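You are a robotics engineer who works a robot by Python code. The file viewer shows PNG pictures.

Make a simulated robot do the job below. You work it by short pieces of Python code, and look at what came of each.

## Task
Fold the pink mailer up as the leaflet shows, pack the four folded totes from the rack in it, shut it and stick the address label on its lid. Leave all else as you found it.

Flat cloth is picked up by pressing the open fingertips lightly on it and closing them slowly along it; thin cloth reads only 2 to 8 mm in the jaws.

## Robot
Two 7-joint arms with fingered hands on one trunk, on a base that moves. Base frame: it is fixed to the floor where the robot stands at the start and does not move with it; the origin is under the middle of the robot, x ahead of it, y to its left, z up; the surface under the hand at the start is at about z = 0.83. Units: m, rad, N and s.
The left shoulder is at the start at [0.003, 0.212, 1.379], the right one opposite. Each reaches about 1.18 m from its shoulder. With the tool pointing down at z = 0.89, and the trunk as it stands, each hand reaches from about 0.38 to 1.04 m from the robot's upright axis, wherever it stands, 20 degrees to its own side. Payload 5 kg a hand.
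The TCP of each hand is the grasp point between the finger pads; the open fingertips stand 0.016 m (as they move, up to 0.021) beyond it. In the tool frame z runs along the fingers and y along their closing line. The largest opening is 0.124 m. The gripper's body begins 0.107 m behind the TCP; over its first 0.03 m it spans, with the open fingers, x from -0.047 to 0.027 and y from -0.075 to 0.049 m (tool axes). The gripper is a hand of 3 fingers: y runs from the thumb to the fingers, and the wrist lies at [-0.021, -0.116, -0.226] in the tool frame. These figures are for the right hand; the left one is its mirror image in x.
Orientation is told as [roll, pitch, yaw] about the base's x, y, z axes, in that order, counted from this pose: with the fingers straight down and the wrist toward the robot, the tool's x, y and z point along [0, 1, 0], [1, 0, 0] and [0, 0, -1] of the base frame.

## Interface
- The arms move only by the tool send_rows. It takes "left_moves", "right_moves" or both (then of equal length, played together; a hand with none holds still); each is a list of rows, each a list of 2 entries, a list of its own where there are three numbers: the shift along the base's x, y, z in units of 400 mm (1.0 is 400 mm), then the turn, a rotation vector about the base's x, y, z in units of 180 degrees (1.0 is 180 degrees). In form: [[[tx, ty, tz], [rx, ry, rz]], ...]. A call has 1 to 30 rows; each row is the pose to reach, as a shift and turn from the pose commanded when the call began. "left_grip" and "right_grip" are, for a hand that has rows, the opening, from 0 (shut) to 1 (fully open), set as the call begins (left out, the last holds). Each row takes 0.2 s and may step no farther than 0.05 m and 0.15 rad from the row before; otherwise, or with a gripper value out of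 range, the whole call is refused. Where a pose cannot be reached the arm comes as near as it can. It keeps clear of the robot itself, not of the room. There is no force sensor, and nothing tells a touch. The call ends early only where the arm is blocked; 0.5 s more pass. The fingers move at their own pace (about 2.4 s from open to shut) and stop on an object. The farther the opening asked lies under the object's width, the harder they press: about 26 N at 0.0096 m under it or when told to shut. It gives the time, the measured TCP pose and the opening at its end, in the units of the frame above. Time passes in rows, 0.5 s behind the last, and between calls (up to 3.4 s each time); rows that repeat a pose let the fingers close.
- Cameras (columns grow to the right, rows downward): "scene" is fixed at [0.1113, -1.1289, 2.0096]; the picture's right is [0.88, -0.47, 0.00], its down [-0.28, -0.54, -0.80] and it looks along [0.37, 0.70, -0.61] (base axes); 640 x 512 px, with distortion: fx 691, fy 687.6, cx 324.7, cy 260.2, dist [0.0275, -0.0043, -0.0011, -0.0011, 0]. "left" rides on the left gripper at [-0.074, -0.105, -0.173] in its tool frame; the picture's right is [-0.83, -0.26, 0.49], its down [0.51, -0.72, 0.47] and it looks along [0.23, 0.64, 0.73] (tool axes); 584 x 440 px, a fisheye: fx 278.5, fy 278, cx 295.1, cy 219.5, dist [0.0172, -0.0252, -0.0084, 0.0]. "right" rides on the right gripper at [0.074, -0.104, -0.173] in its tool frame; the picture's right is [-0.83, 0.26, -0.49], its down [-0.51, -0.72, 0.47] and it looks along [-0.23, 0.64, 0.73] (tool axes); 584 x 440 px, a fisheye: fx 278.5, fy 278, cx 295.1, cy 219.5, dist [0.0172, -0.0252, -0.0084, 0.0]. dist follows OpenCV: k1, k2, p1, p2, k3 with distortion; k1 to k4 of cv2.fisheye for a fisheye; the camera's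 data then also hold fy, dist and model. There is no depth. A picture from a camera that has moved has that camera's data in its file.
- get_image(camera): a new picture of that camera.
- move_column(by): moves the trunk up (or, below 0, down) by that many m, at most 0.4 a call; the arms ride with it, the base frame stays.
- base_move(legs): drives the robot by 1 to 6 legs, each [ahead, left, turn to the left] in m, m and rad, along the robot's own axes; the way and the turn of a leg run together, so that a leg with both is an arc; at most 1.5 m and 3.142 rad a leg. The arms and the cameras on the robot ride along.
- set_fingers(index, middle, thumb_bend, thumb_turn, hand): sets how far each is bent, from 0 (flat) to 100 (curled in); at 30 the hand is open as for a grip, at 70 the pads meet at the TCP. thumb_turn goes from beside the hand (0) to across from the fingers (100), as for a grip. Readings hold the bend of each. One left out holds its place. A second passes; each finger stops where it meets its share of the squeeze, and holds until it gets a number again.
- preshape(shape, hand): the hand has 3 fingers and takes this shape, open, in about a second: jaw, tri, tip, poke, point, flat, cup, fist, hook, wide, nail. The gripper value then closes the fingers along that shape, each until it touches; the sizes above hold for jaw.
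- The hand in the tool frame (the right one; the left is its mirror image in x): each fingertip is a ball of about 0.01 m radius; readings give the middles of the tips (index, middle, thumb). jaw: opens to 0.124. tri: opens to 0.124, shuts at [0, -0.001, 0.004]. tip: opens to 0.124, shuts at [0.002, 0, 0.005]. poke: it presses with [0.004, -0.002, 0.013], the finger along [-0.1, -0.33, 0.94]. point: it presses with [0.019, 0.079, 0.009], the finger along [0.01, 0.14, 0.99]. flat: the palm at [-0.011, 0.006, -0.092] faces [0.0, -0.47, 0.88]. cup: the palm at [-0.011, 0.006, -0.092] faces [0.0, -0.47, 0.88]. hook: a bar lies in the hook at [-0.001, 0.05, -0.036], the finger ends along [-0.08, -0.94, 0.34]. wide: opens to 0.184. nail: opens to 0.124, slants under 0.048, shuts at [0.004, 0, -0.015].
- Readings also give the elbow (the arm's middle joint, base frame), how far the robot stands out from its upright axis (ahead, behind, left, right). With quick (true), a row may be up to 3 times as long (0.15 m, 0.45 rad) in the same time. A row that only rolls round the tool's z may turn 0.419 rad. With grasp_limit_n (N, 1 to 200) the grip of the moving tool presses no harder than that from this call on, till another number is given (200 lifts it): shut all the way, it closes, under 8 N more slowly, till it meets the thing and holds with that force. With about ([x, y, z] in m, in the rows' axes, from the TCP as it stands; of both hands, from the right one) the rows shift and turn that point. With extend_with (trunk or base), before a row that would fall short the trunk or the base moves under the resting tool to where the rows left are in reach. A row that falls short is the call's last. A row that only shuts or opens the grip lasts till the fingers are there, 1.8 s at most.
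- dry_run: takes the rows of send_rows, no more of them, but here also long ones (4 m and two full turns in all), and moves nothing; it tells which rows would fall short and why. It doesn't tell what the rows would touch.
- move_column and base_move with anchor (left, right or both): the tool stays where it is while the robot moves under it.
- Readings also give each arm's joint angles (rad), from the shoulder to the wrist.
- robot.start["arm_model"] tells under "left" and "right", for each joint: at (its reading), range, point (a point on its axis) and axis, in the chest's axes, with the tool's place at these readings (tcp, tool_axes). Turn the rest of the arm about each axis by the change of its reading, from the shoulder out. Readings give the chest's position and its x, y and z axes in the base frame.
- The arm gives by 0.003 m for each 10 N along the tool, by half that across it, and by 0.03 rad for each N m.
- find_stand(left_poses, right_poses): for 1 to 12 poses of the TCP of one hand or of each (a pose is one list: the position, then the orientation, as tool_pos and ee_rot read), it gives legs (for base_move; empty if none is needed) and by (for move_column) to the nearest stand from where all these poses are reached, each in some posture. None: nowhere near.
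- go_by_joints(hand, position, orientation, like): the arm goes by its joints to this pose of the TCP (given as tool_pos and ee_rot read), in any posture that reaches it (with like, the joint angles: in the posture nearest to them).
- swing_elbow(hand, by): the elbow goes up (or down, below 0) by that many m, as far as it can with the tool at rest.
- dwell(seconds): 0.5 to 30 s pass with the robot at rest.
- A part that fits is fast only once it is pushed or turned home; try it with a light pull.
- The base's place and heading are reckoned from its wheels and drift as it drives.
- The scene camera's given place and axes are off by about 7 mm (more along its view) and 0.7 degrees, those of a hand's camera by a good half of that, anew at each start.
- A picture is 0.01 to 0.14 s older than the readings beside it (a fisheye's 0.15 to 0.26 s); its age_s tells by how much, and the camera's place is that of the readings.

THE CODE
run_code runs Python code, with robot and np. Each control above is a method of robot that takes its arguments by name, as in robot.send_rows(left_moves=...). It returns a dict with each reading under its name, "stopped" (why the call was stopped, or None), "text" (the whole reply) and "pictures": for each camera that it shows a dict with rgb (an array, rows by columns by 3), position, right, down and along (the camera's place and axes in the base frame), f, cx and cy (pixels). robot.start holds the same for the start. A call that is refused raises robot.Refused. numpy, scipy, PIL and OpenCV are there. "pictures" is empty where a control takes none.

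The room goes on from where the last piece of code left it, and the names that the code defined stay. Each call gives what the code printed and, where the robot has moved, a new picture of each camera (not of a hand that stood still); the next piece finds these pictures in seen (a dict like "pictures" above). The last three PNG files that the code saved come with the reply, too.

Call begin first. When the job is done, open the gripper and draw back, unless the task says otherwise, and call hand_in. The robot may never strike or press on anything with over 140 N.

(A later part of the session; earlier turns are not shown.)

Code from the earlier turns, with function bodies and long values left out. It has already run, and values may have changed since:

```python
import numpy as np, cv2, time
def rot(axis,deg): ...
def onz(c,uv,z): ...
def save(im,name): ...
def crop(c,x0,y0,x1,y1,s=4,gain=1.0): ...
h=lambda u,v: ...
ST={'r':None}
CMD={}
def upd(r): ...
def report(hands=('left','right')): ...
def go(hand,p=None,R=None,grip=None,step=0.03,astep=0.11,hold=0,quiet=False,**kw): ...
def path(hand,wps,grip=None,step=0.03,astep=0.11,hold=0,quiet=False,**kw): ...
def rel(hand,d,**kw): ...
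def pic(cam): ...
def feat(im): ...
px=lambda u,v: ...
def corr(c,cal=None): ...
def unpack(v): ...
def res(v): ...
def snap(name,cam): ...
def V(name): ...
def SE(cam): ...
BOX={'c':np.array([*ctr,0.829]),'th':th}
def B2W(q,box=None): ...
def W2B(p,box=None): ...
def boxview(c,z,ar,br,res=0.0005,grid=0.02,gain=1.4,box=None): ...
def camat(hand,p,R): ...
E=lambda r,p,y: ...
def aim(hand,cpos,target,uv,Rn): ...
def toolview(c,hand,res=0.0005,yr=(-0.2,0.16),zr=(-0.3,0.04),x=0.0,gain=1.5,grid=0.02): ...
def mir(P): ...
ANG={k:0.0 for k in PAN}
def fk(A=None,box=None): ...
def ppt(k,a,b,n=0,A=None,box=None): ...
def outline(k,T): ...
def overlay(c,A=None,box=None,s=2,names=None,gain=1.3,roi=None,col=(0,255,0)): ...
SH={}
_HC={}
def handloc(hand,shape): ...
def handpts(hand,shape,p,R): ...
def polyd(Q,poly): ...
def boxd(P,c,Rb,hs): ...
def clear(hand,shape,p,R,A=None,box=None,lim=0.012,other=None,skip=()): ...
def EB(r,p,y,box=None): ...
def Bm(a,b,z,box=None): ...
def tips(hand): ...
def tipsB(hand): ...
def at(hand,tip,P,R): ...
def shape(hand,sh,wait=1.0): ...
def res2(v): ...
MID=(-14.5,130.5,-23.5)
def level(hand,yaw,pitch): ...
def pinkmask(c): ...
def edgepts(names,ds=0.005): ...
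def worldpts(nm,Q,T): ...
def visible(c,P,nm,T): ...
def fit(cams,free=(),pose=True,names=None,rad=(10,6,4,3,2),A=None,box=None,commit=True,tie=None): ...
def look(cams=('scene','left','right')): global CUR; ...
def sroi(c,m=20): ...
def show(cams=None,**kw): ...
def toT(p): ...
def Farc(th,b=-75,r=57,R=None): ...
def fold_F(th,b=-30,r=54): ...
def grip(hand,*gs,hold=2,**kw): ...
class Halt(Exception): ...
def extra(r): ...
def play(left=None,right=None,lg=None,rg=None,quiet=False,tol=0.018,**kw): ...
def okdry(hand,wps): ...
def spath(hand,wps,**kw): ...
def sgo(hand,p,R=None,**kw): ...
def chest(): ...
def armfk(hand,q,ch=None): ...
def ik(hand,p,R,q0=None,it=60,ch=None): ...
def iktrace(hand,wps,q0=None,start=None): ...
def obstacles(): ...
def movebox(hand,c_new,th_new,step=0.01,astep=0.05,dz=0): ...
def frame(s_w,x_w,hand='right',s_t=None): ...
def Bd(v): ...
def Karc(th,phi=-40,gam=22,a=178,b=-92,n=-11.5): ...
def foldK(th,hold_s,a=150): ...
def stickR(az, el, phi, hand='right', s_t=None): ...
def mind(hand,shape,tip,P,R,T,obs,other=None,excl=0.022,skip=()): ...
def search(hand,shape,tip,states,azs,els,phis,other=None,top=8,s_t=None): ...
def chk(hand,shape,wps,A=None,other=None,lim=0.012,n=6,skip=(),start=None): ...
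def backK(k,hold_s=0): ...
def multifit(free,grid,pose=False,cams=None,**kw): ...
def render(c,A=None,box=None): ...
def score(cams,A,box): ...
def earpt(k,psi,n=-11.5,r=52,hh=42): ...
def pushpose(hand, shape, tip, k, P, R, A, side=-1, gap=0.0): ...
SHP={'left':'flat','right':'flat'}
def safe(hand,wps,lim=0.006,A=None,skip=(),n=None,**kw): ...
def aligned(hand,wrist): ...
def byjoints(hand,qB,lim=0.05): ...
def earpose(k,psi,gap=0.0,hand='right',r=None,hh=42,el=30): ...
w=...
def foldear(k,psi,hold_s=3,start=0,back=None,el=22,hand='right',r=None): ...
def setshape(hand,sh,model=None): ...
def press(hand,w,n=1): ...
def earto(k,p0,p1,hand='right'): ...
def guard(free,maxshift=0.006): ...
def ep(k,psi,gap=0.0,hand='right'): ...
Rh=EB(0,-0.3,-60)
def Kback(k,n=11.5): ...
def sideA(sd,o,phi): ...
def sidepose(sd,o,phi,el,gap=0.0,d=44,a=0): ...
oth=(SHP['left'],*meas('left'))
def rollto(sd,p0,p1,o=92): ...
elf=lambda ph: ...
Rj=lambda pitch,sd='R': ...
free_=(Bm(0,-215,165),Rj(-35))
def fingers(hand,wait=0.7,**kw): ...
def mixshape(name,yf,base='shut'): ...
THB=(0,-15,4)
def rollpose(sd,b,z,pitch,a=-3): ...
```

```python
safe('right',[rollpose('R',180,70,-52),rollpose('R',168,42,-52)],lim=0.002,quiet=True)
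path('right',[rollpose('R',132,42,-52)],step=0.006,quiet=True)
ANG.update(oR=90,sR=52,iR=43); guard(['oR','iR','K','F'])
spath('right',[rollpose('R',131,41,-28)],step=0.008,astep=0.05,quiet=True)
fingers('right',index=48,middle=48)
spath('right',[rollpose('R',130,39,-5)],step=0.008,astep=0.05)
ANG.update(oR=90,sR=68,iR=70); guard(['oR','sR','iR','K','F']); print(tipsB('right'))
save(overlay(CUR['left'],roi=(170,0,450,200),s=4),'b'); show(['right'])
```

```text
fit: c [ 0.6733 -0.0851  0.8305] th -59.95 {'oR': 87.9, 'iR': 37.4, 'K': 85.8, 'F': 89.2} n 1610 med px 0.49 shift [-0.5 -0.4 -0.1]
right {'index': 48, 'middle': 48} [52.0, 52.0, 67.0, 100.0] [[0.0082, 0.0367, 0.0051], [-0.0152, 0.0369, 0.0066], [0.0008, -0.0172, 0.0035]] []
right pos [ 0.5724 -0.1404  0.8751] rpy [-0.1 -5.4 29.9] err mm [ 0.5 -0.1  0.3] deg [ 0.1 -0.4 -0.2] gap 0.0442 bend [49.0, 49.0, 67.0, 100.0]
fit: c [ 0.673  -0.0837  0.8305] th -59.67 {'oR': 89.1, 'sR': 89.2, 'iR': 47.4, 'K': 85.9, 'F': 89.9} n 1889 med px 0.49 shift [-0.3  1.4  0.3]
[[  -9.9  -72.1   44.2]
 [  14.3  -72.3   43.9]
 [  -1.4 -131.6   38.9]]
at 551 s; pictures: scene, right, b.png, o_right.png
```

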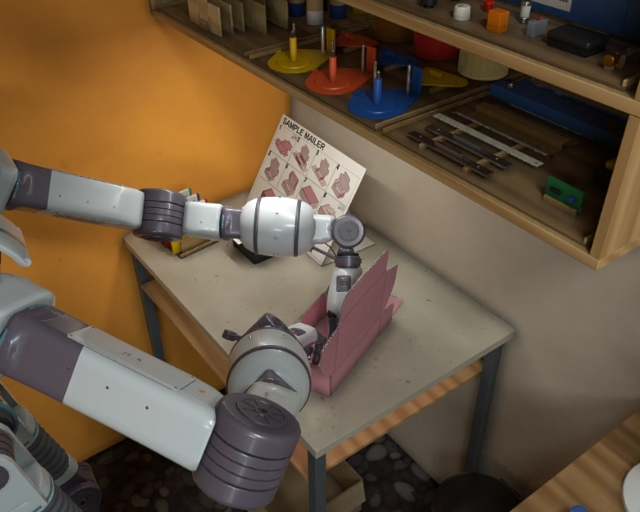

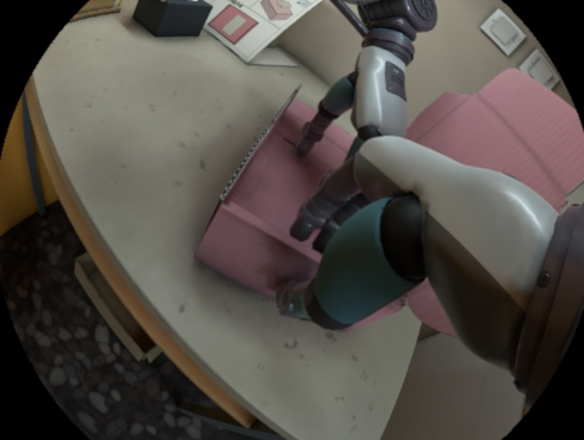

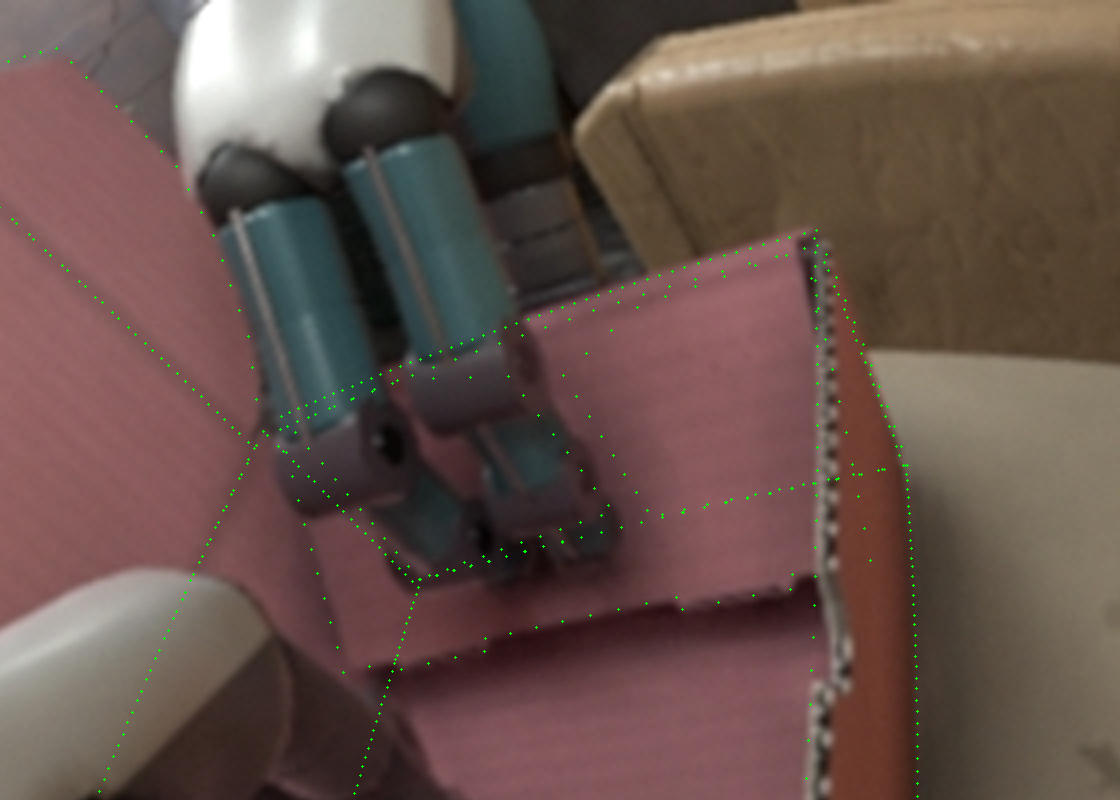

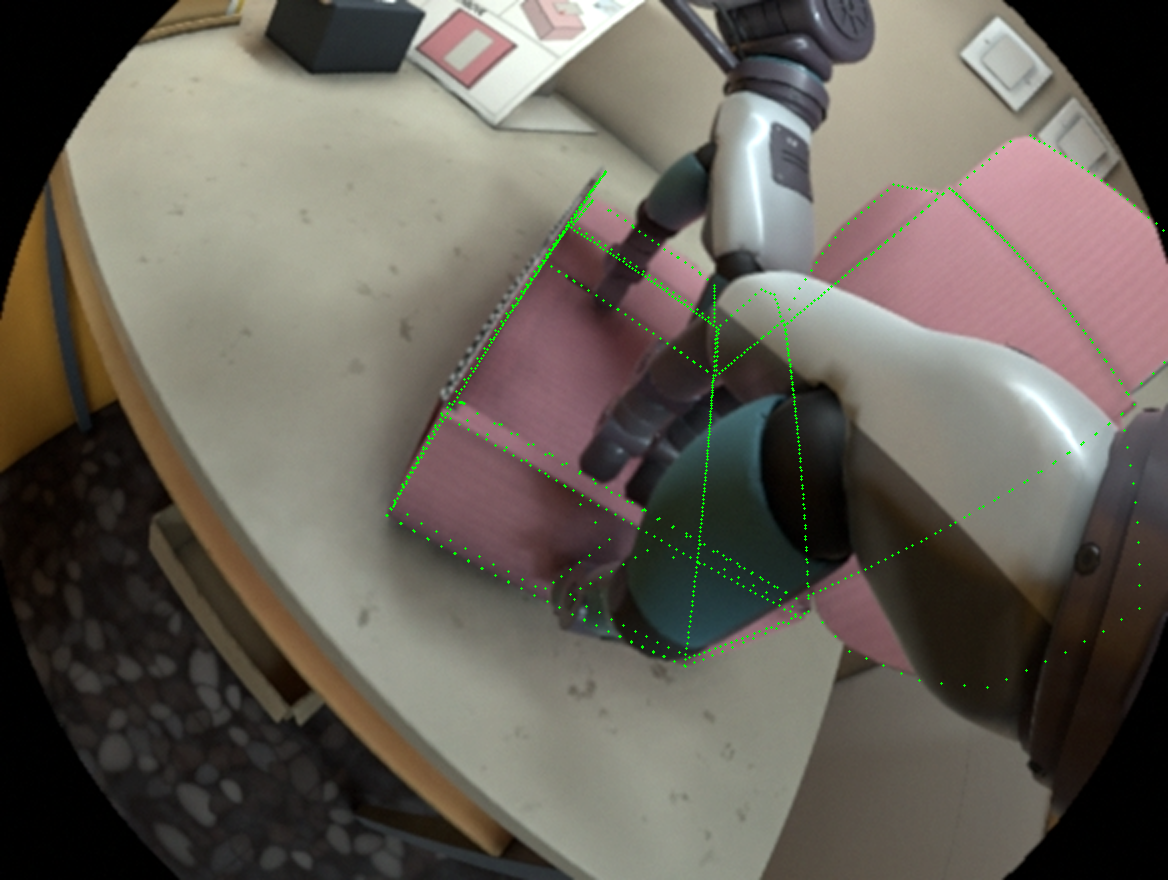

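```python
spath('right',[rollpose('R',129,34,-2)],step=0.004,astep=0.03,quiet=True)
ims=[]
for b in (55,61,66,72):
    fingers('right',index=b,middle=b); print(tipsB('right'))
    look(); ims.append(crop(CUR['left'],230,30,430,190,4,1.6))
save(np.vstack([np.hstack(ims[:2]),np.hstack(ims[2:])]),'b'); report()
```

```text
right {'index': 55, 'middle': 55} [55.0, 55.0, 67.0, 100.0] [[0.0083, 0.0327, 0.0048], [-0.0182, 0.0327, 0.0063], [-0.0006, -0.0166, 0.0042]] []
[[ -10.5  -80.5   34.2]
 [  16.   -80.5   32.8]
 [  -1.6 -129.8   32.7]]
right {'index': 61, 'middle': 61} [62.0, 61.0, 66.0, 100.0] [[0.0091, 0.023, 0.0039], [-0.0158, 0.0236, 0.0061], [0.0006, -0.0158, 0.0046]] []
[[ -11.6  -88.4   33. ]
 [  13.3  -87.8   30.9]
 [  -3.2 -127.1   30.8]]
right {'index': 66, 'middle': 66} [61.0, 61.0, 66.0, 100.0] [[0.0087, 0.0216, 0.0052], [-0.0165, 0.0222, 0.0075], [0.0002, -0.0189, 0.0042]] []
[[ -12.   -89.9   33.9]
 [  13.2  -89.2   31.6]
 [  -3.5 -130.4   33.2]]
right {'index': 72, 'middle': 72} [63.0, 63.0, 65.0, 100.0] [[0.0101, 0.0194, 0.0062], [-0.0153, 0.019, 0.0058], [-0.0001, -0.0192, 0.0044]] []
[[ -13.2  -91.6   33.1]
 [  12.2  -92.    33.5]
 [  -3.  -130.2   33.3]]
left pos [ 0.7212 -0.0546  0.8482] rpy [ 1.000e-01 -3.000e-01 -1.199e+02] err mm [-1.  -2.4  8.7] deg [-0.1 -0.1 -0.3] gap 0.0748 bend [46.0, 45.0, 47.0, 99.0]
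right pos [ 0.5754 -0.1372  0.869 ] rpy [-0.2 -2.3 30.3] err mm [ 2.4  1.6 -0. ] deg [-0.  -0.4 -0. ] gap 0.0244 bend [63.0, 63.0, 65.0, 100.0]
at 559 s; pictures: scene, right, b.png
```

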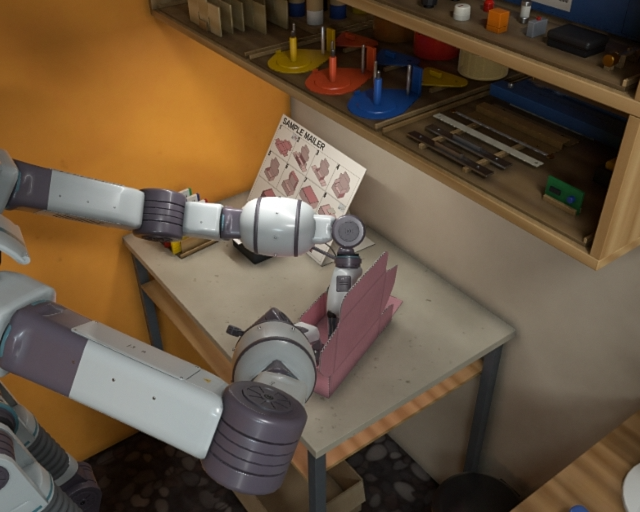

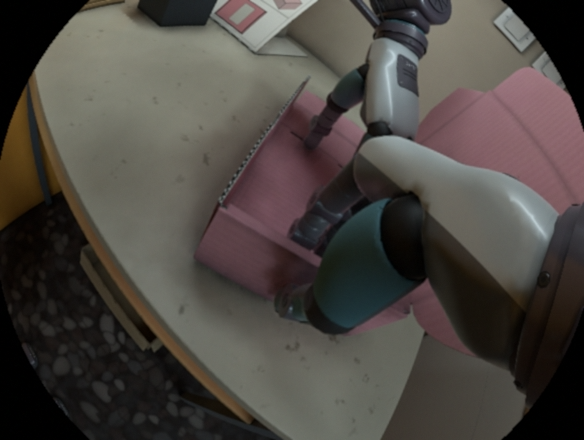

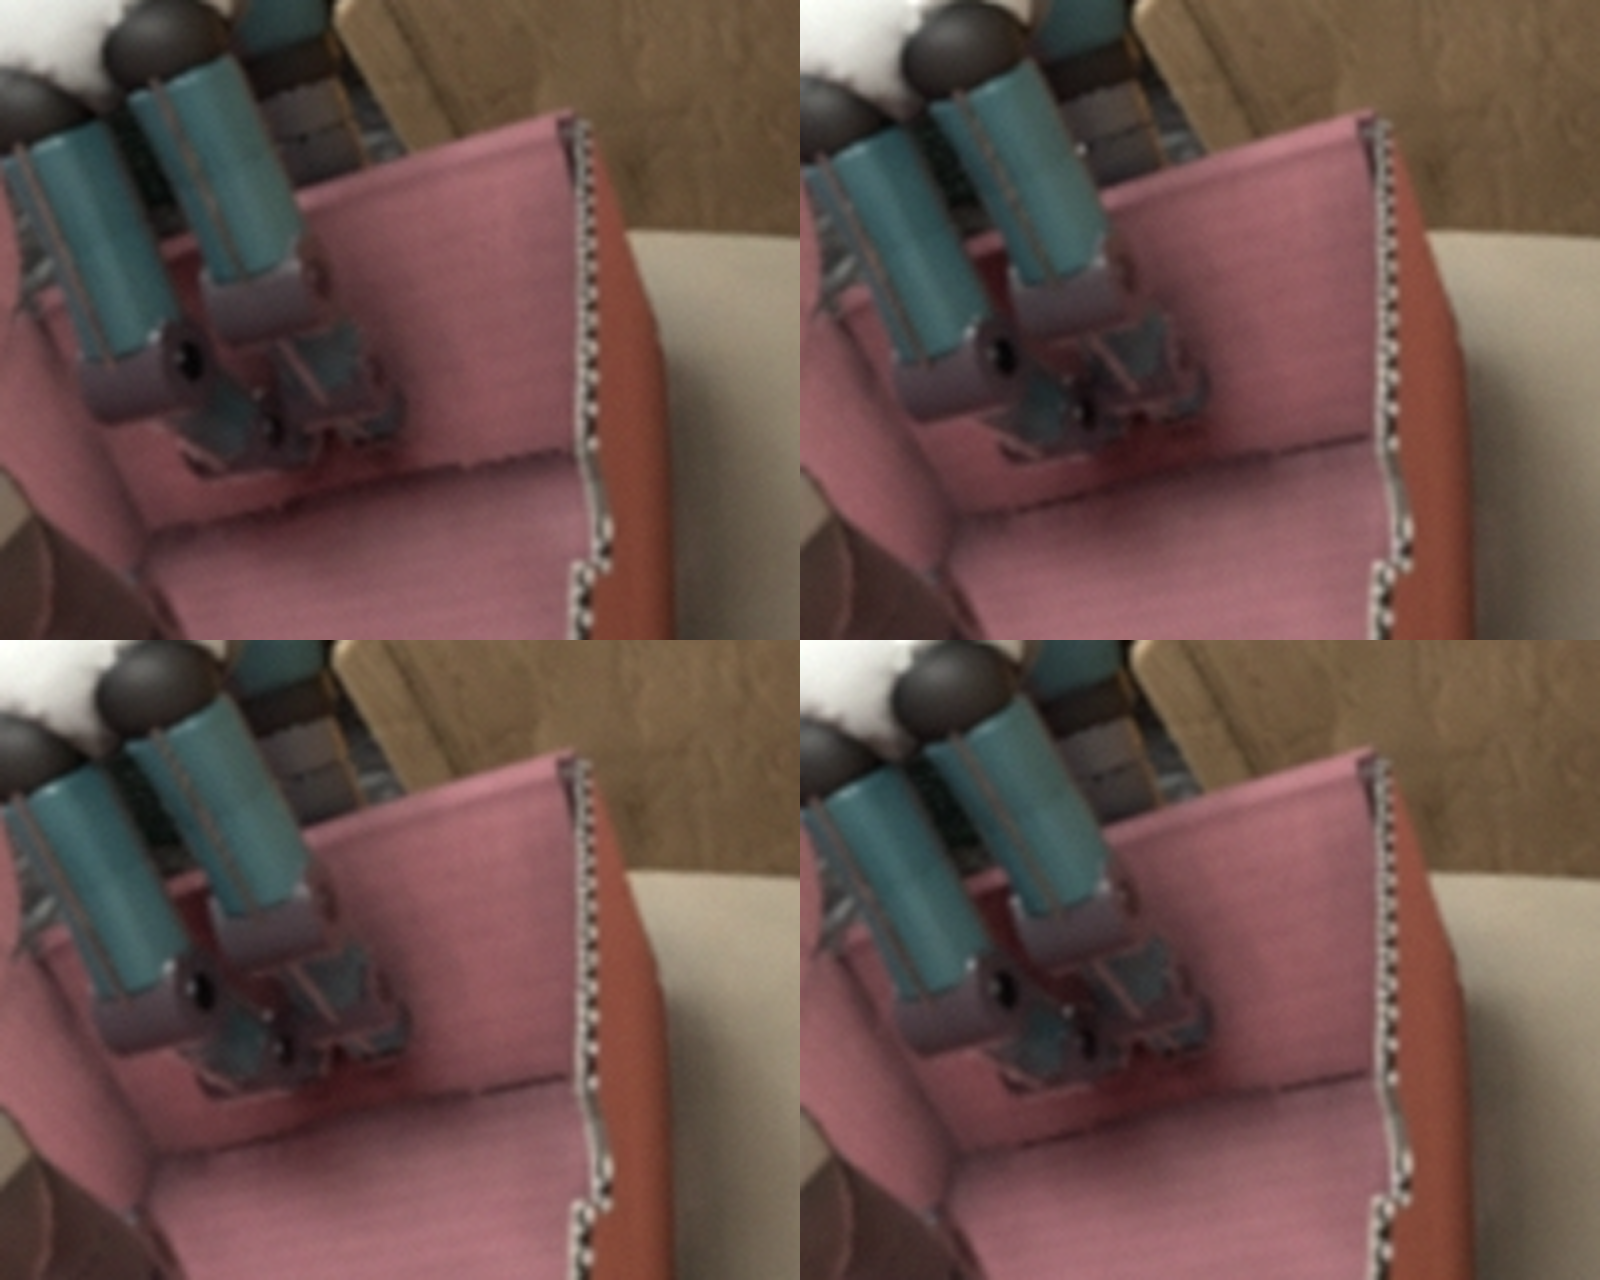

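```python
fingers('right',index=56,middle=56)
spath('right',[rollpose('R',129,20,0)],step=0.004,astep=0.03,quiet=True)
fingers('right',index=64,middle=64); print(tipsB('right'))
ims=[]; look(); ims.append(crop(CUR['left'],230,30,430,190,4,1.6))
go('right',grip=0.0,hold=5); print(tipsB('right'),ST['r']['right_fingertips'])
look(); ims.append(crop(CUR['left'],230,30,430,190,4,1.6))
save(np.hstack(ims),'b')
```

```text
right {'index': 56, 'middle': 56} [56.0, 54.0, 65.0, 100.0] [[0.0106, 0.0291, 0.0061], [-0.0141, 0.0348, 0.0045], [0.0004, -0.0187, 0.0046]] []
right {'index': 64, 'middle': 64} [61.0, 62.0, 64.0, 100.0] [[0.0091, 0.0224, 0.0059], [-0.0173, 0.0222, 0.0049], [-0.0006, -0.02, 0.0042]] []
[[ -12.1  -88.7   16.9]
 [  14.3  -88.9   17.9]
 [  -2.3 -131.1   18.4]]
right pos [ 0.5718 -0.14    0.8516] rpy [-0.2  0.  30.3] err mm [-1.3 -1.3 -2.9] deg [-0.2 -0.1 -0.1] gap 0.0118 bend [69.0, 69.0, 67.0, 100.0]
[[ -11.1 -103.4   16.3]
 [  13.2 -101.5   18.5]
 [  -2.8 -127.5   19. ]] [[0.0086, 0.0124, 0.0048], [-0.0157, 0.0143, 0.0027], [0.0003, -0.0117, 0.0021]]
at 566 s; pictures: scene, right, b.png
```

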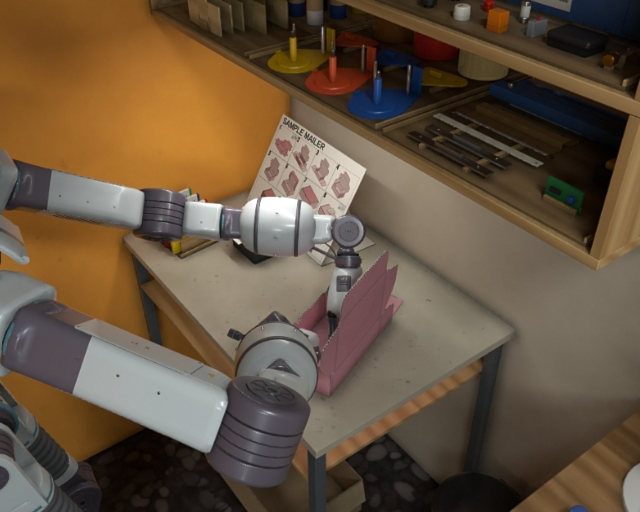

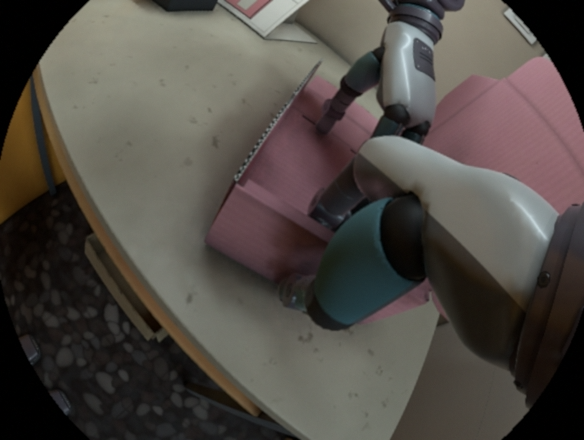

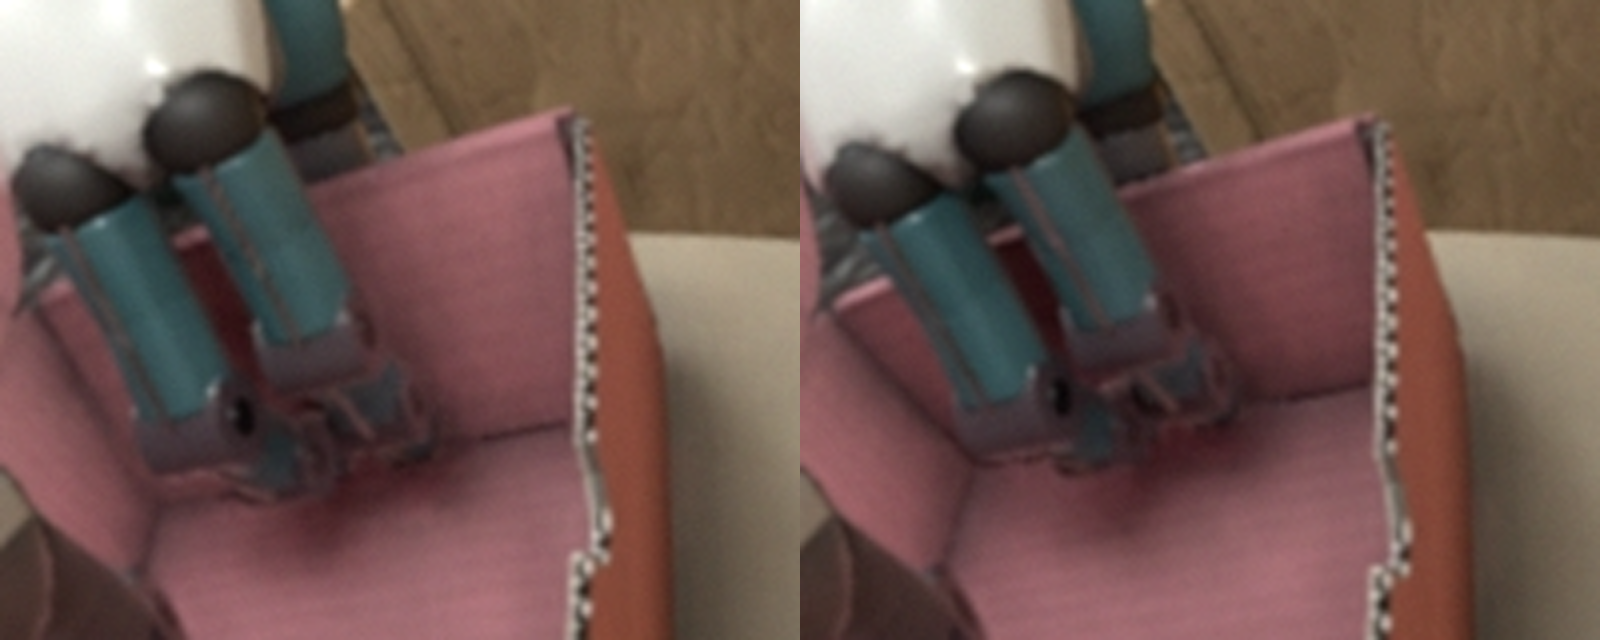

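```python
grip('right',0.2,0.35); SHP['right']='half'
ANG.update(oR=90,sR=90,iR=90,K=88,eFR=90,eKR=90)
safe('right',[(CMD['right'][0]+[0,0,0.10],None)],lim=0.001,quiet=True)
safe('right',[(Bm(-20,-200,150),Rj(-10))],lim=0.005,quiet=True)
upd(robot.dwell(seconds=3))
cs=look(); fit(cs,free=['oR','iR','K','F','lid'],rad=(5,3,2)); save(overlay(CUR['left'],roi=(170,0,450,200),s=4),'b'); save(crop(CUR['left'],230,30,430,190,6,1.8),'a'); show(['right'])
```

```text
right gap 0.0425 [56.0, 56.0, 57.0, 100.0] [[0.0088, 0.0309, 0.0054], [-0.0152, 0.0308, 0.0052], [-0.0013, -0.033, 0.0026]]
fit: c [ 0.6741 -0.0845  0.8305] th -59.83 {'oR': 89.0, 'iR': 91.0, 'K': 85.9, 'F': 89.2, 'lid': -0.3} n 1965 med px 0.45 shift [ 1.1 -0.8 -0.2]
at 575 s; pictures: scene, right, b.png, a.png, o_right.png
```

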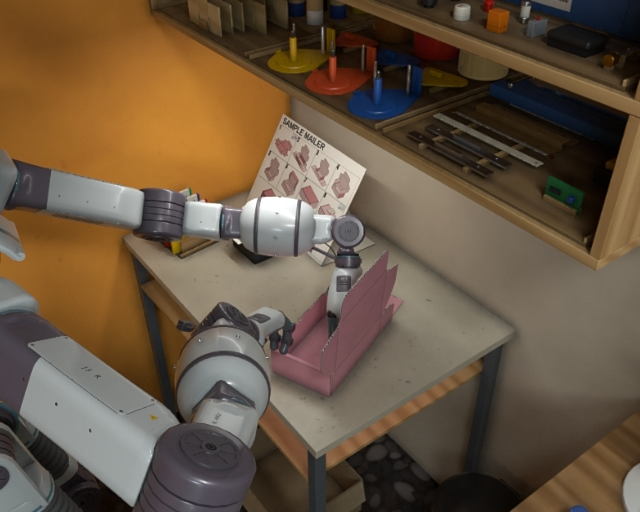

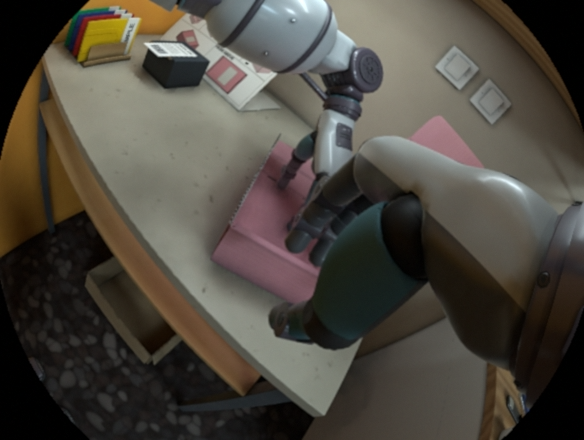

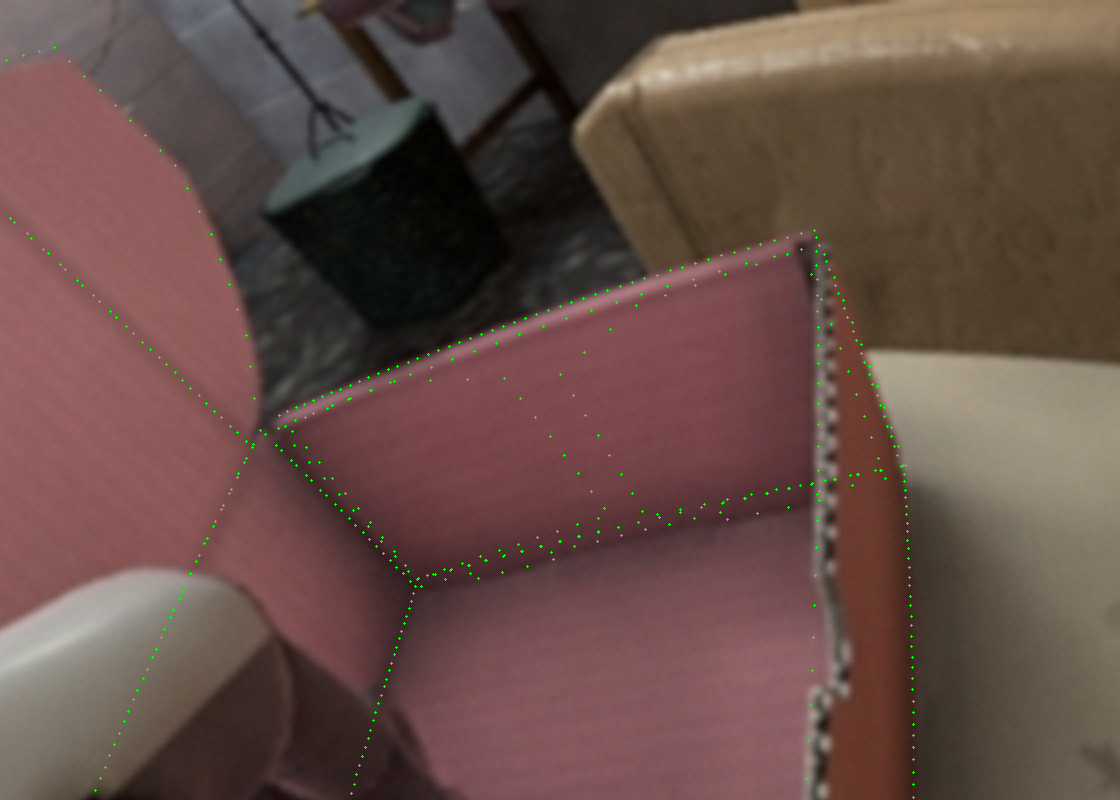

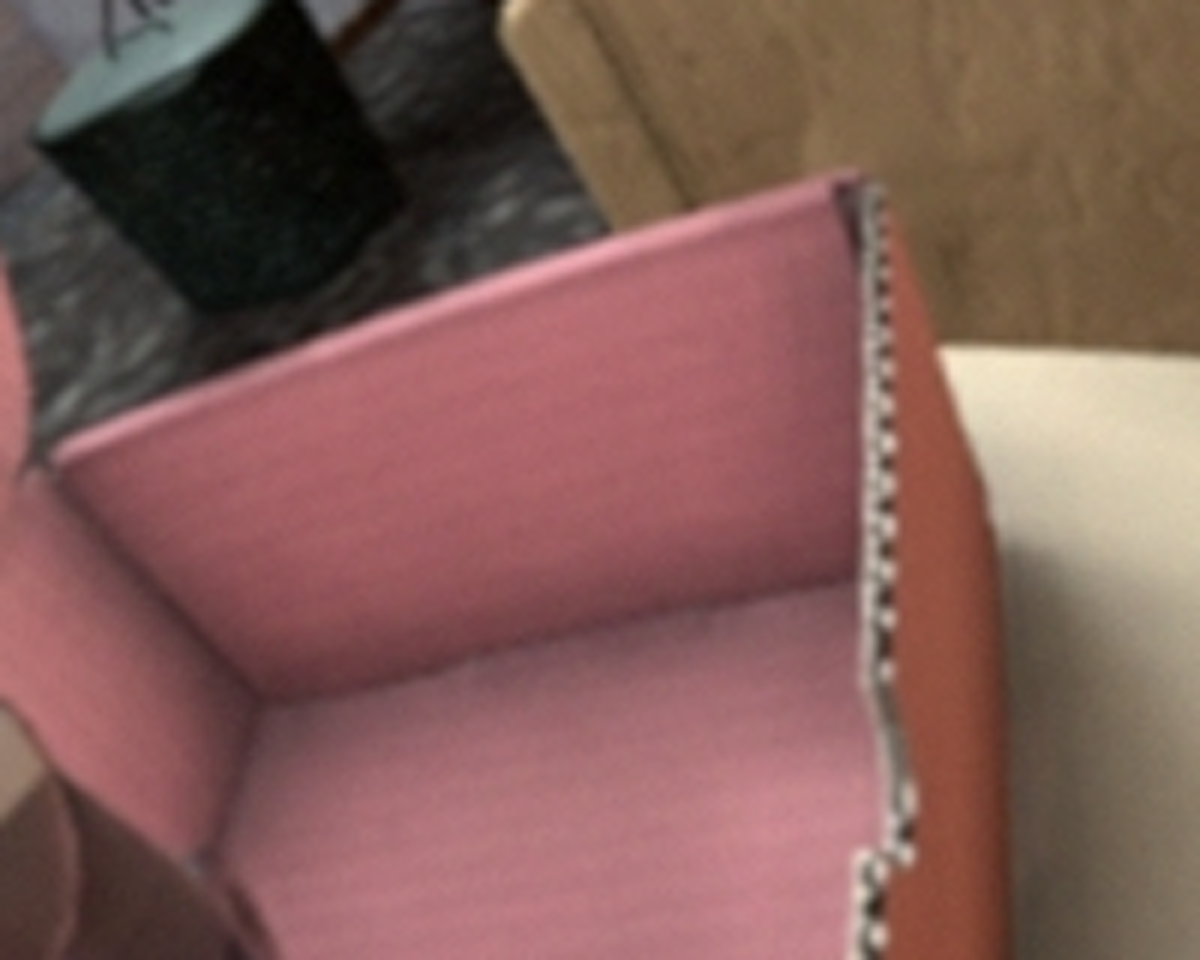

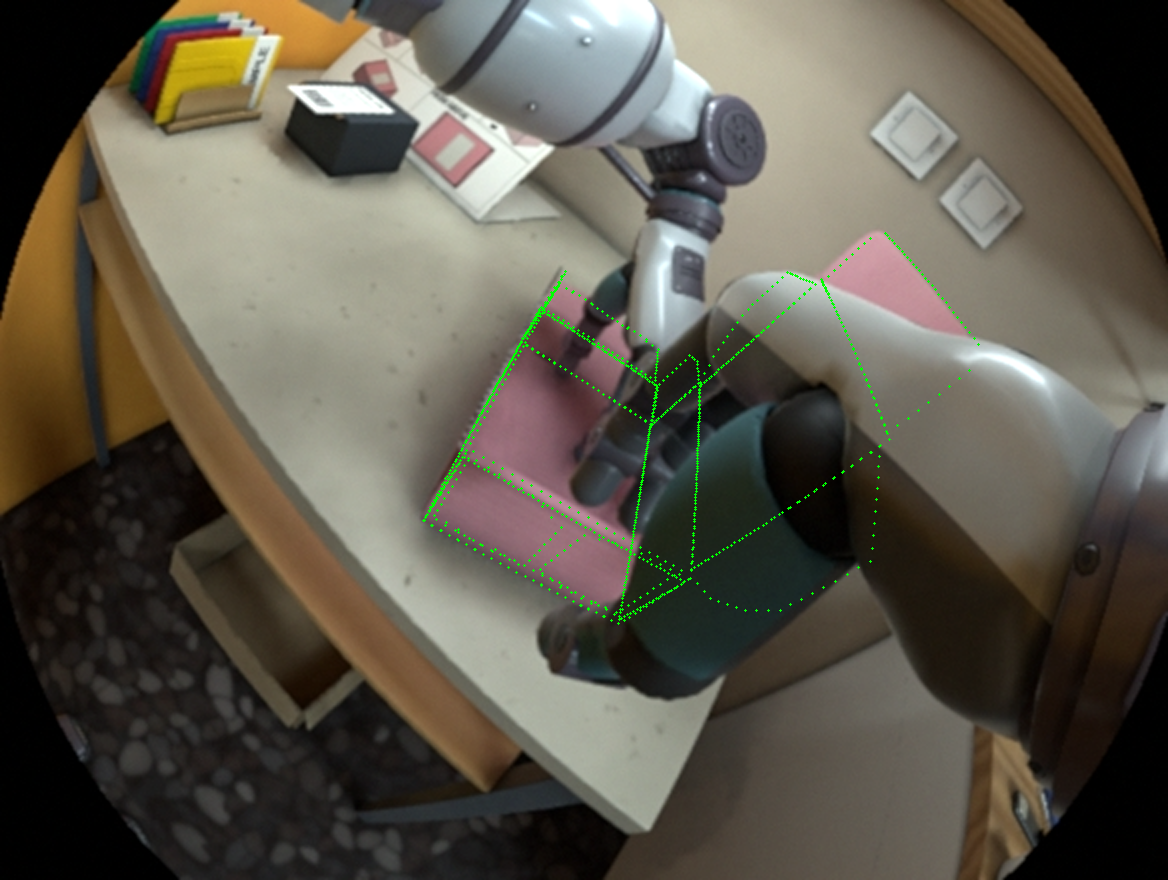

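```python
ANG.update(oR=90,iR=90)
safe('right',[((0.48,-0.40,1.02),E(0,-10,40))],lim=0.01,quiet=True)
rel('left',[0,0,0.02],step=0.008,quiet=True)
safe('left',[(Bm(-30,40,135),CMD['left'][1]),(Bm(-76,0,125),EB(0,0,0))],lim=0.004,quiet=True)
grip('left',0.42); SHP['left']='half'
cs=look(); fit(cs,free=['K','F'],rad=(5,3,2))
safe('left',[(Bm(-77,0,42),EB(0,0,0))],lim=0.004,step=0.015,quiet=True)
grip('left',0.25,0.1,0.0); SHP['left']='shut'
def boxseq(hand,steps):
    p,R=CMD[hand]; c,t=BOX['c'],BOX['th']; out=[]
    for c2,t2 in steps:
        Rz=rot('z',t2-np.degrees(t)); out.append((np.array([*c2,c[2]])+Rz@(p-c),Rz@R))
    return out
steps=[((0.65,-0.06),-30),((0.64,-0.05),0),((0.64,-0.03),30),((0.645,0.02),55),((0.635,0.07),68)]
iktrace('left',boxseq('left',steps)); okdry('left',boxseq('left',steps))
```

```text
left gap 0.0519 [53.0, 53.0, 53.0, 100.0] [[-0.0079, 0.0347, 0.0052], [0.0143, 0.0352, 0.0049], [-0.0004, -0.0367, 0.003]]
fit: c [ 0.6754 -0.0829  0.8305] th -59.59 {'K': 85.9, 'F': 88.5} n 2487 med px 0.46 shift [1.3 1.6 0.2]
left gap 0.0001 [70.0, 70.0, 71.0, 100.0] [[-0.0074, 0.0082, 0.0041], [0.0162, 0.0087, 0.0037], [0.0003, -0.0082, 0.003]]
  q [ 0.57  0.43 -0.82  1.92  0.4  -1.29  0.41] err 0.000 margin 0.59 elbow [0.22 0.39 0.99] wrist [0.49 0.05 1.1 ]
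  q [ 0.49  0.25 -0.82  1.95 -0.04 -1.58  0.85] err 0.000 margin 0.43 elbow [0.19 0.3  0.95] wrist [ 0.45 -0.03  1.1 ]
  q [ 0.41 -0.03 -0.71  1.81 -0.45 -1.79  1.08] err 0.000 margin 0.21 elbow [0.17 0.18 0.93] wrist [ 0.46 -0.11  1.1 ]
  q [ 0.4  -0.22 -0.52  1.65 -0.73 -1.88  1.24] err 0.000 margin 0.13 elbow [0.16 0.09 0.94] wrist [ 0.52 -0.13  1.1 ]
  q [ 0.4  -0.27 -0.41  1.63 -0.83 -1.92  1.33] err 0.000 margin 0.09 elbow [0.16 0.07 0.95] wrist [ 0.54 -0.1   1.1 ]
at 590 s; pictures: scene, right, left
```

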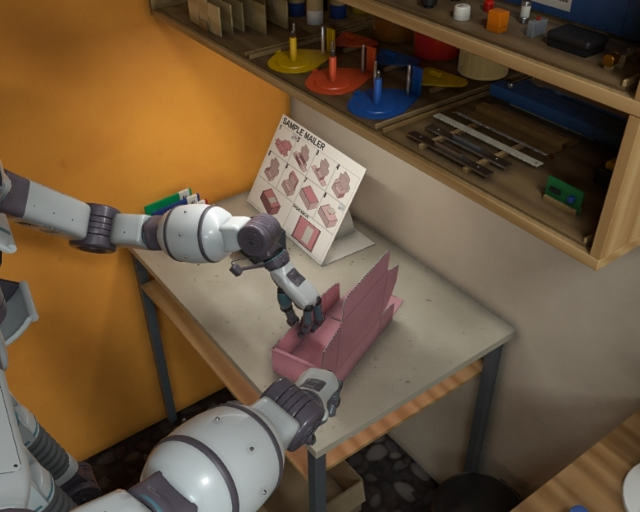

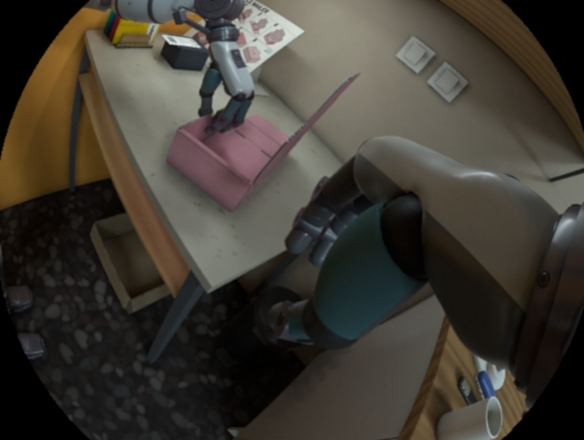

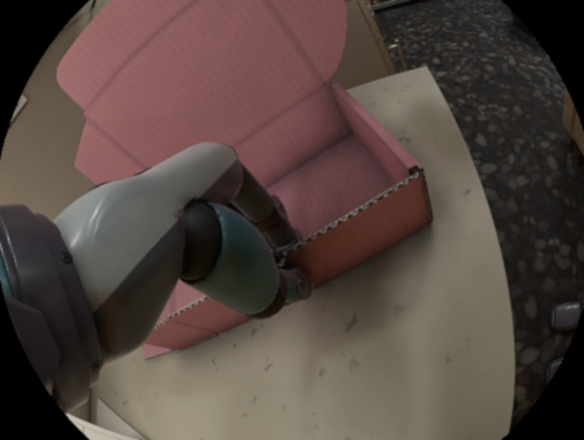

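```python
def slidebox(hand,steps,step=0.008,astep=0.05):
    wps=boxseq(hand,steps); spath(hand,wps,step=step,astep=astep,hold=1)
    BOX['c']=np.array([*steps[-1][0],BOX['c'][2]]); BOX['th']=np.radians(steps[-1][1])
slidebox('left',steps[:2]); cs=look(); fit(cs,free=['K'],rad=(12,8,5,3,2))
slidebox('left',steps[2:]); cs=look(); fit(cs,free=['K','F','lid'],rad=(12,8,5,3,2)); show(['scene']); print(toT(Bm(0,242,0)),toT(Bm(-20,242,0)))
```

```text
left pos [ 0.5629 -0.0511  0.873 ] rpy [-0.2 -0.1 -0.2] err mm [-0.1 -1.1  0.5] deg [-0.2 -0.1 -0.2] gap 0.0001 bend [70.0, 70.0, 71.0, 100.0]
fit: c [ 0.6413 -0.0519  0.8305] th -2.01 {'K': 86.0} n 2431 med px 0.48 shift [ 1.3 -1.9 -2. ]
left pos [ 0.6062 -0.0049  0.8714] rpy [-0.1 -0.1 70. ] err mm [-0.3 -1.9 -1.1] deg [ 0.1 -0.1  0. ] gap 0.0001 bend [71.0, 70.0, 71.0, 100.0]
fit: c [0.6358 0.0698 0.8305] th 66.72 {'K': 85.3, 'F': 87.2, 'lid': 1.0} n 2026 med px 0.42 shift [ 0.8 -0.2 -1.3]
[-31.9 499.5   0. ] [-42.4 482.5   0. ]
at 601 s; pictures: scene, left, o_scene.png
```

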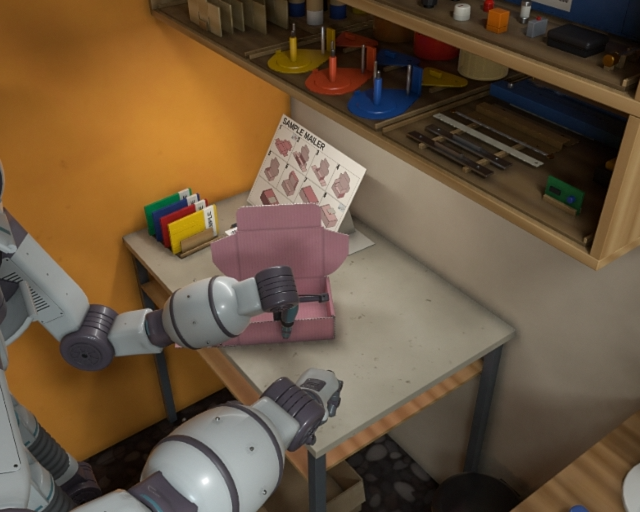

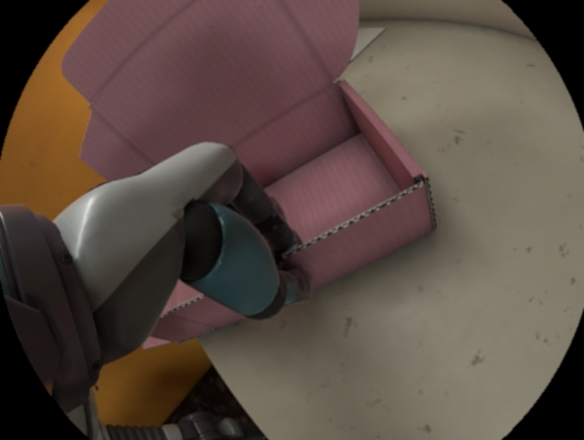

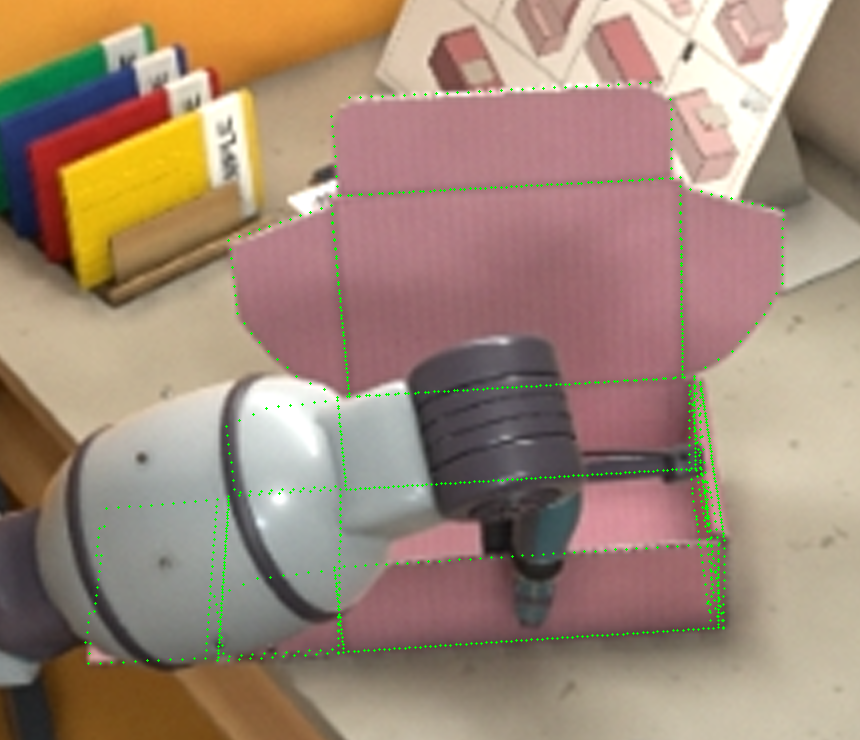

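```python
grip('left',0.15,0.35); SHP['left']='half'
safe('left',[(CMD['left'][0]+[0,0,0.09],None)],lim=0.001,quiet=True)
wl=[((0.52,0.0,0.98),E(0,-5,30)),((0.42,0.14,0.97),E(0,-20,-5)),((0.38,0.25,0.97),E(0,-25,-20))]
iktrace('left',wl); safe('left',wl,lim=0.012,quiet=True)
print(clear('left','flat',*CMD['left'],lim=0.04))
setshape('left','flat')
grip('right',0.5,0.62); SHP['right']='j6'
Rh=EB(0,-0.3,55)
wr=[((0.58,-0.2,1.02),E(0,-5,80)),(Bm(-20,-45,135),Rh)]
iktrace('right',wr+[(Bm(-4,-45,12),Rh)]); safe('right',wr,lim=0.012,quiet=True)
cs=look(); fit(cs,free=['K','F','lid'],rad=(6,4,3,2))
safe('right',[(Bm(-6,-45,100),Rh),(Bm(-6,-45,28),Rh)],lim=0.002,quiet=True)
press('right',(Bm(-6,-45,8.5),Rh))
cs=look(); fit(cs,free=['K','F','lid','eFL','eKL'],rad=(6,4,3,2)); show(['right'])
```

```text
left gap 0.0435 [56.0, 56.0, 56.0, 100.0] [[-0.0091, 0.0298, 0.0053], [0.0147, 0.033, 0.0045], [0.0002, -0.0319, 0.0032]]
  q [ 0.23 -0.17 -0.53  2.15 -0.74 -1.81  0.68] err 0.000 margin 0.05 elbow [0.09 0.11 0.92] wrist [ 0.39 -0.05  1.19]
  q [-0.19  0.42 -0.31  2.51 -0.13 -1.21  0.47] err 0.040 margin 0.00 elbow [-0.1   0.39  0.95] wrist [0.25 0.18 1.12]
  q [-0.61  0.85  0.12  2.51  0.29 -0.61  0.47] err 0.056 margin 0.00 elbow [-0.18  0.57  1.12] wrist [0.2  0.34 1.12]
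DRY left left hand would fall short: row 2, 3 (row 2: joint 4 at its end (1 is at the shoulder); short by 0.035 m and 0.14 rad; no clear posture reaches the last pose from here; it does with the base -0.071 m ahead and 0.071 to the left; it does with the tool turned by [-0.087, -0.244, 0.0] rad about the base axes; with extend_with the robot looks for a place from which the rows are in reach)
left fingertips at the last pose, as now bent (base frame): [[0.406, 0.231, 0.979], [0.414, 0.252, 0.979], [0.354, 0.258, 0.954]]
Traceback (most recent call last):
  File "code78", line 5, in <module>
    iktrace('left',wl); safe('left',wl,lim=0.012,quiet=True)
                        ~~~~^^^^^^^^^^^^^^^^^^^^^^^^^^^^^^^^
  File "code53", line 13, in safe
    return spath(hand,wps,**kw)
Halt
at 606 s; pictures: scene, left
```

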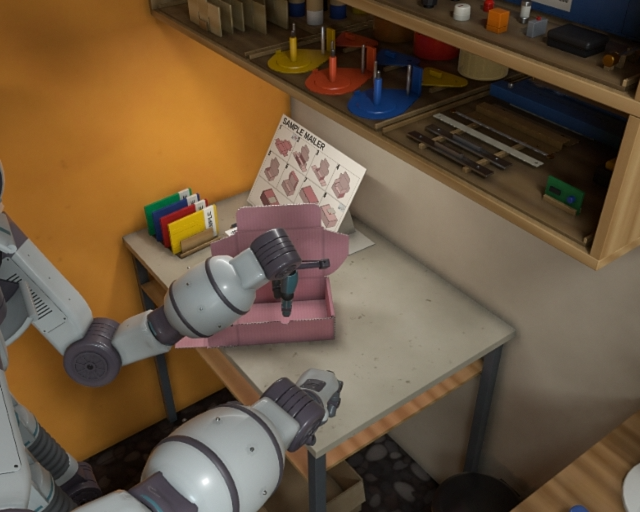

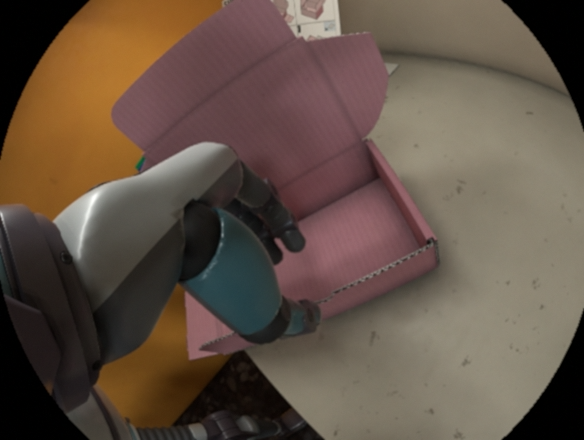

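```python
wl=[((0.54,0.0,0.98),E(0,-15,25)),((0.49,0.04,0.97),E(0,-40,-25))]
iktrace('left',wl); safe('left',wl,lim=0.012,quiet=True)
print(clear('left','flat',*CMD['left'],lim=0.04),clear('left','jaw',*CMD['left'],lim=0.04))
setshape('left','flat')
w=[at('left',MID,Bm(-60,215,120),stickR(-85,8,0,'left'))]
iktrace('left',w); safe('left',w,lim=0.012,quiet=True)
grip('right',0.5,0.62); SHP['right']='j6'
Rh=EB(0,-0.3,55)
wr=[((0.58,-0.2,1.02),E(0,-5,80)),(Bm(-20,-45,135),Rh)]
iktrace('right',wr+[(Bm(-4,-45,12),Rh)]); safe('right',wr,lim=0.012,quiet=True)
cs=look(); fit(cs,free=['K','F','lid'],rad=(6,4,3,2))
safe('right',[(Bm(-6,-45,100),Rh),(Bm(-6,-45,28),Rh)],lim=0.002,quiet=True)
press('right',(Bm(-6,-45,8.5),Rh))
cs=look(); fit(cs,free=['K','F','lid','eFL','eKL'],rad=(6,4,3,2)); show(['right'])
```

```text
q [ 0.23 -0.06 -0.62  2.14 -0.75 -1.68  0.74] err 0.000 margin 0.06 elbow [0.09 0.16 0.91] wrist [ 0.38 -0.05  1.17]
  q [ 0.02  0.64 -0.59  2.34 -0.26 -0.65  0.73] err 0.000 margin 0.16 elbow [-0.01  0.48  0.98] wrist [0.29 0.16 1.07]
NOTE: ['stopped in row 17 (left hand): the arm was blocked; the commanded pose is now the measured one']
HALT: stopped in row 17 (left hand): the arm was blocked; the commanded pose is now the measured one
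left aim [0.49 0.04 0.97] [  0. -40. -25.] at [0.4906, 0.0338, 0.9718] [ -0.6 -39.1 -22.9] [0.201, 0.759, -0.813, 2.356, -0.426, -0.791, 1.019]
Traceback (most recent call last):
  File "code79", line 3, in <module>
    iktrace('left',wl); safe('left',wl,lim=0.012,quiet=True)
                        ~~~~^^^^^^^^^^^^^^^^^^^^^^^^^^^^^^^^
  File "code53", line 13, in safe
    return spath(hand,wps,**kw)
Halt
at 610 s; pictures: scene, left
```

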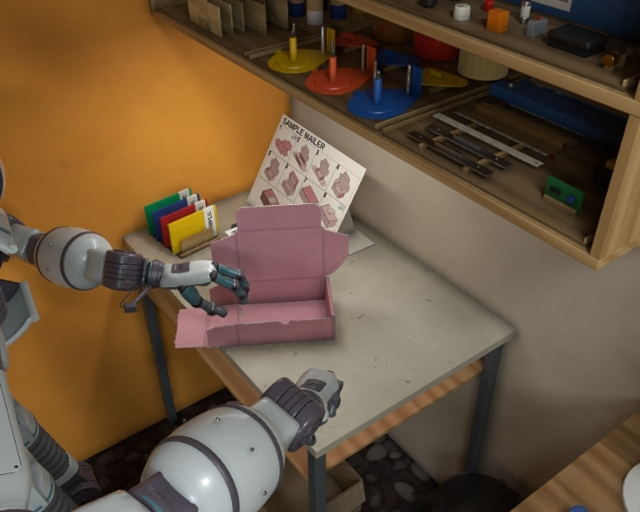

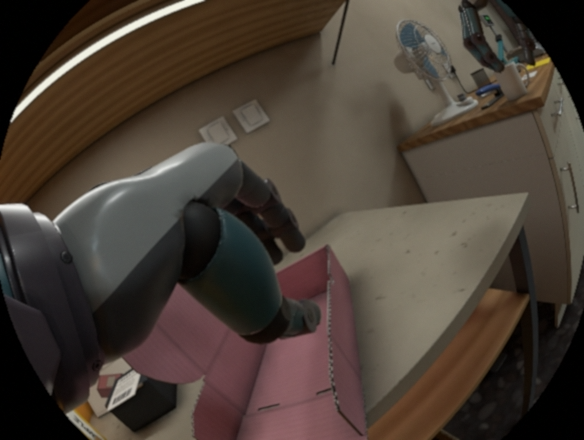

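```python
print(ST['r']['left_elbow'],ST['r']['stands out'])
cs=look()
c=CUR['right']; save(crop(c,0,0,584,440,2,1.3),'a')
# wall from the shelf's underside (z 1.445) in the first left picture, and from the floor line in the scene picture
print('corner/shelf',toT(onz(V('l0'),[h(150,120),h(75,128)],1.445)))
print('floor line',toT(onz(V('s0'),[(85,462),(120,442)],0.0)))
print('elbow',toT(np.array(ST['r']['left_elbow'])))
```

```text
[0.0573, 0.522, 1.0184] [0.554, 0.26, 0.614, 0.771]
corner/shelf [[1501.8 1237.2  614.5]
 [ 899.8 1116.4  614.5]]
floor line [[-295.8  964.4 -830.5]
 [-164.6  972.  -830.5]]
elbow [-332.2  904.2  187.9]
at 610 s; pictures: a.png
```

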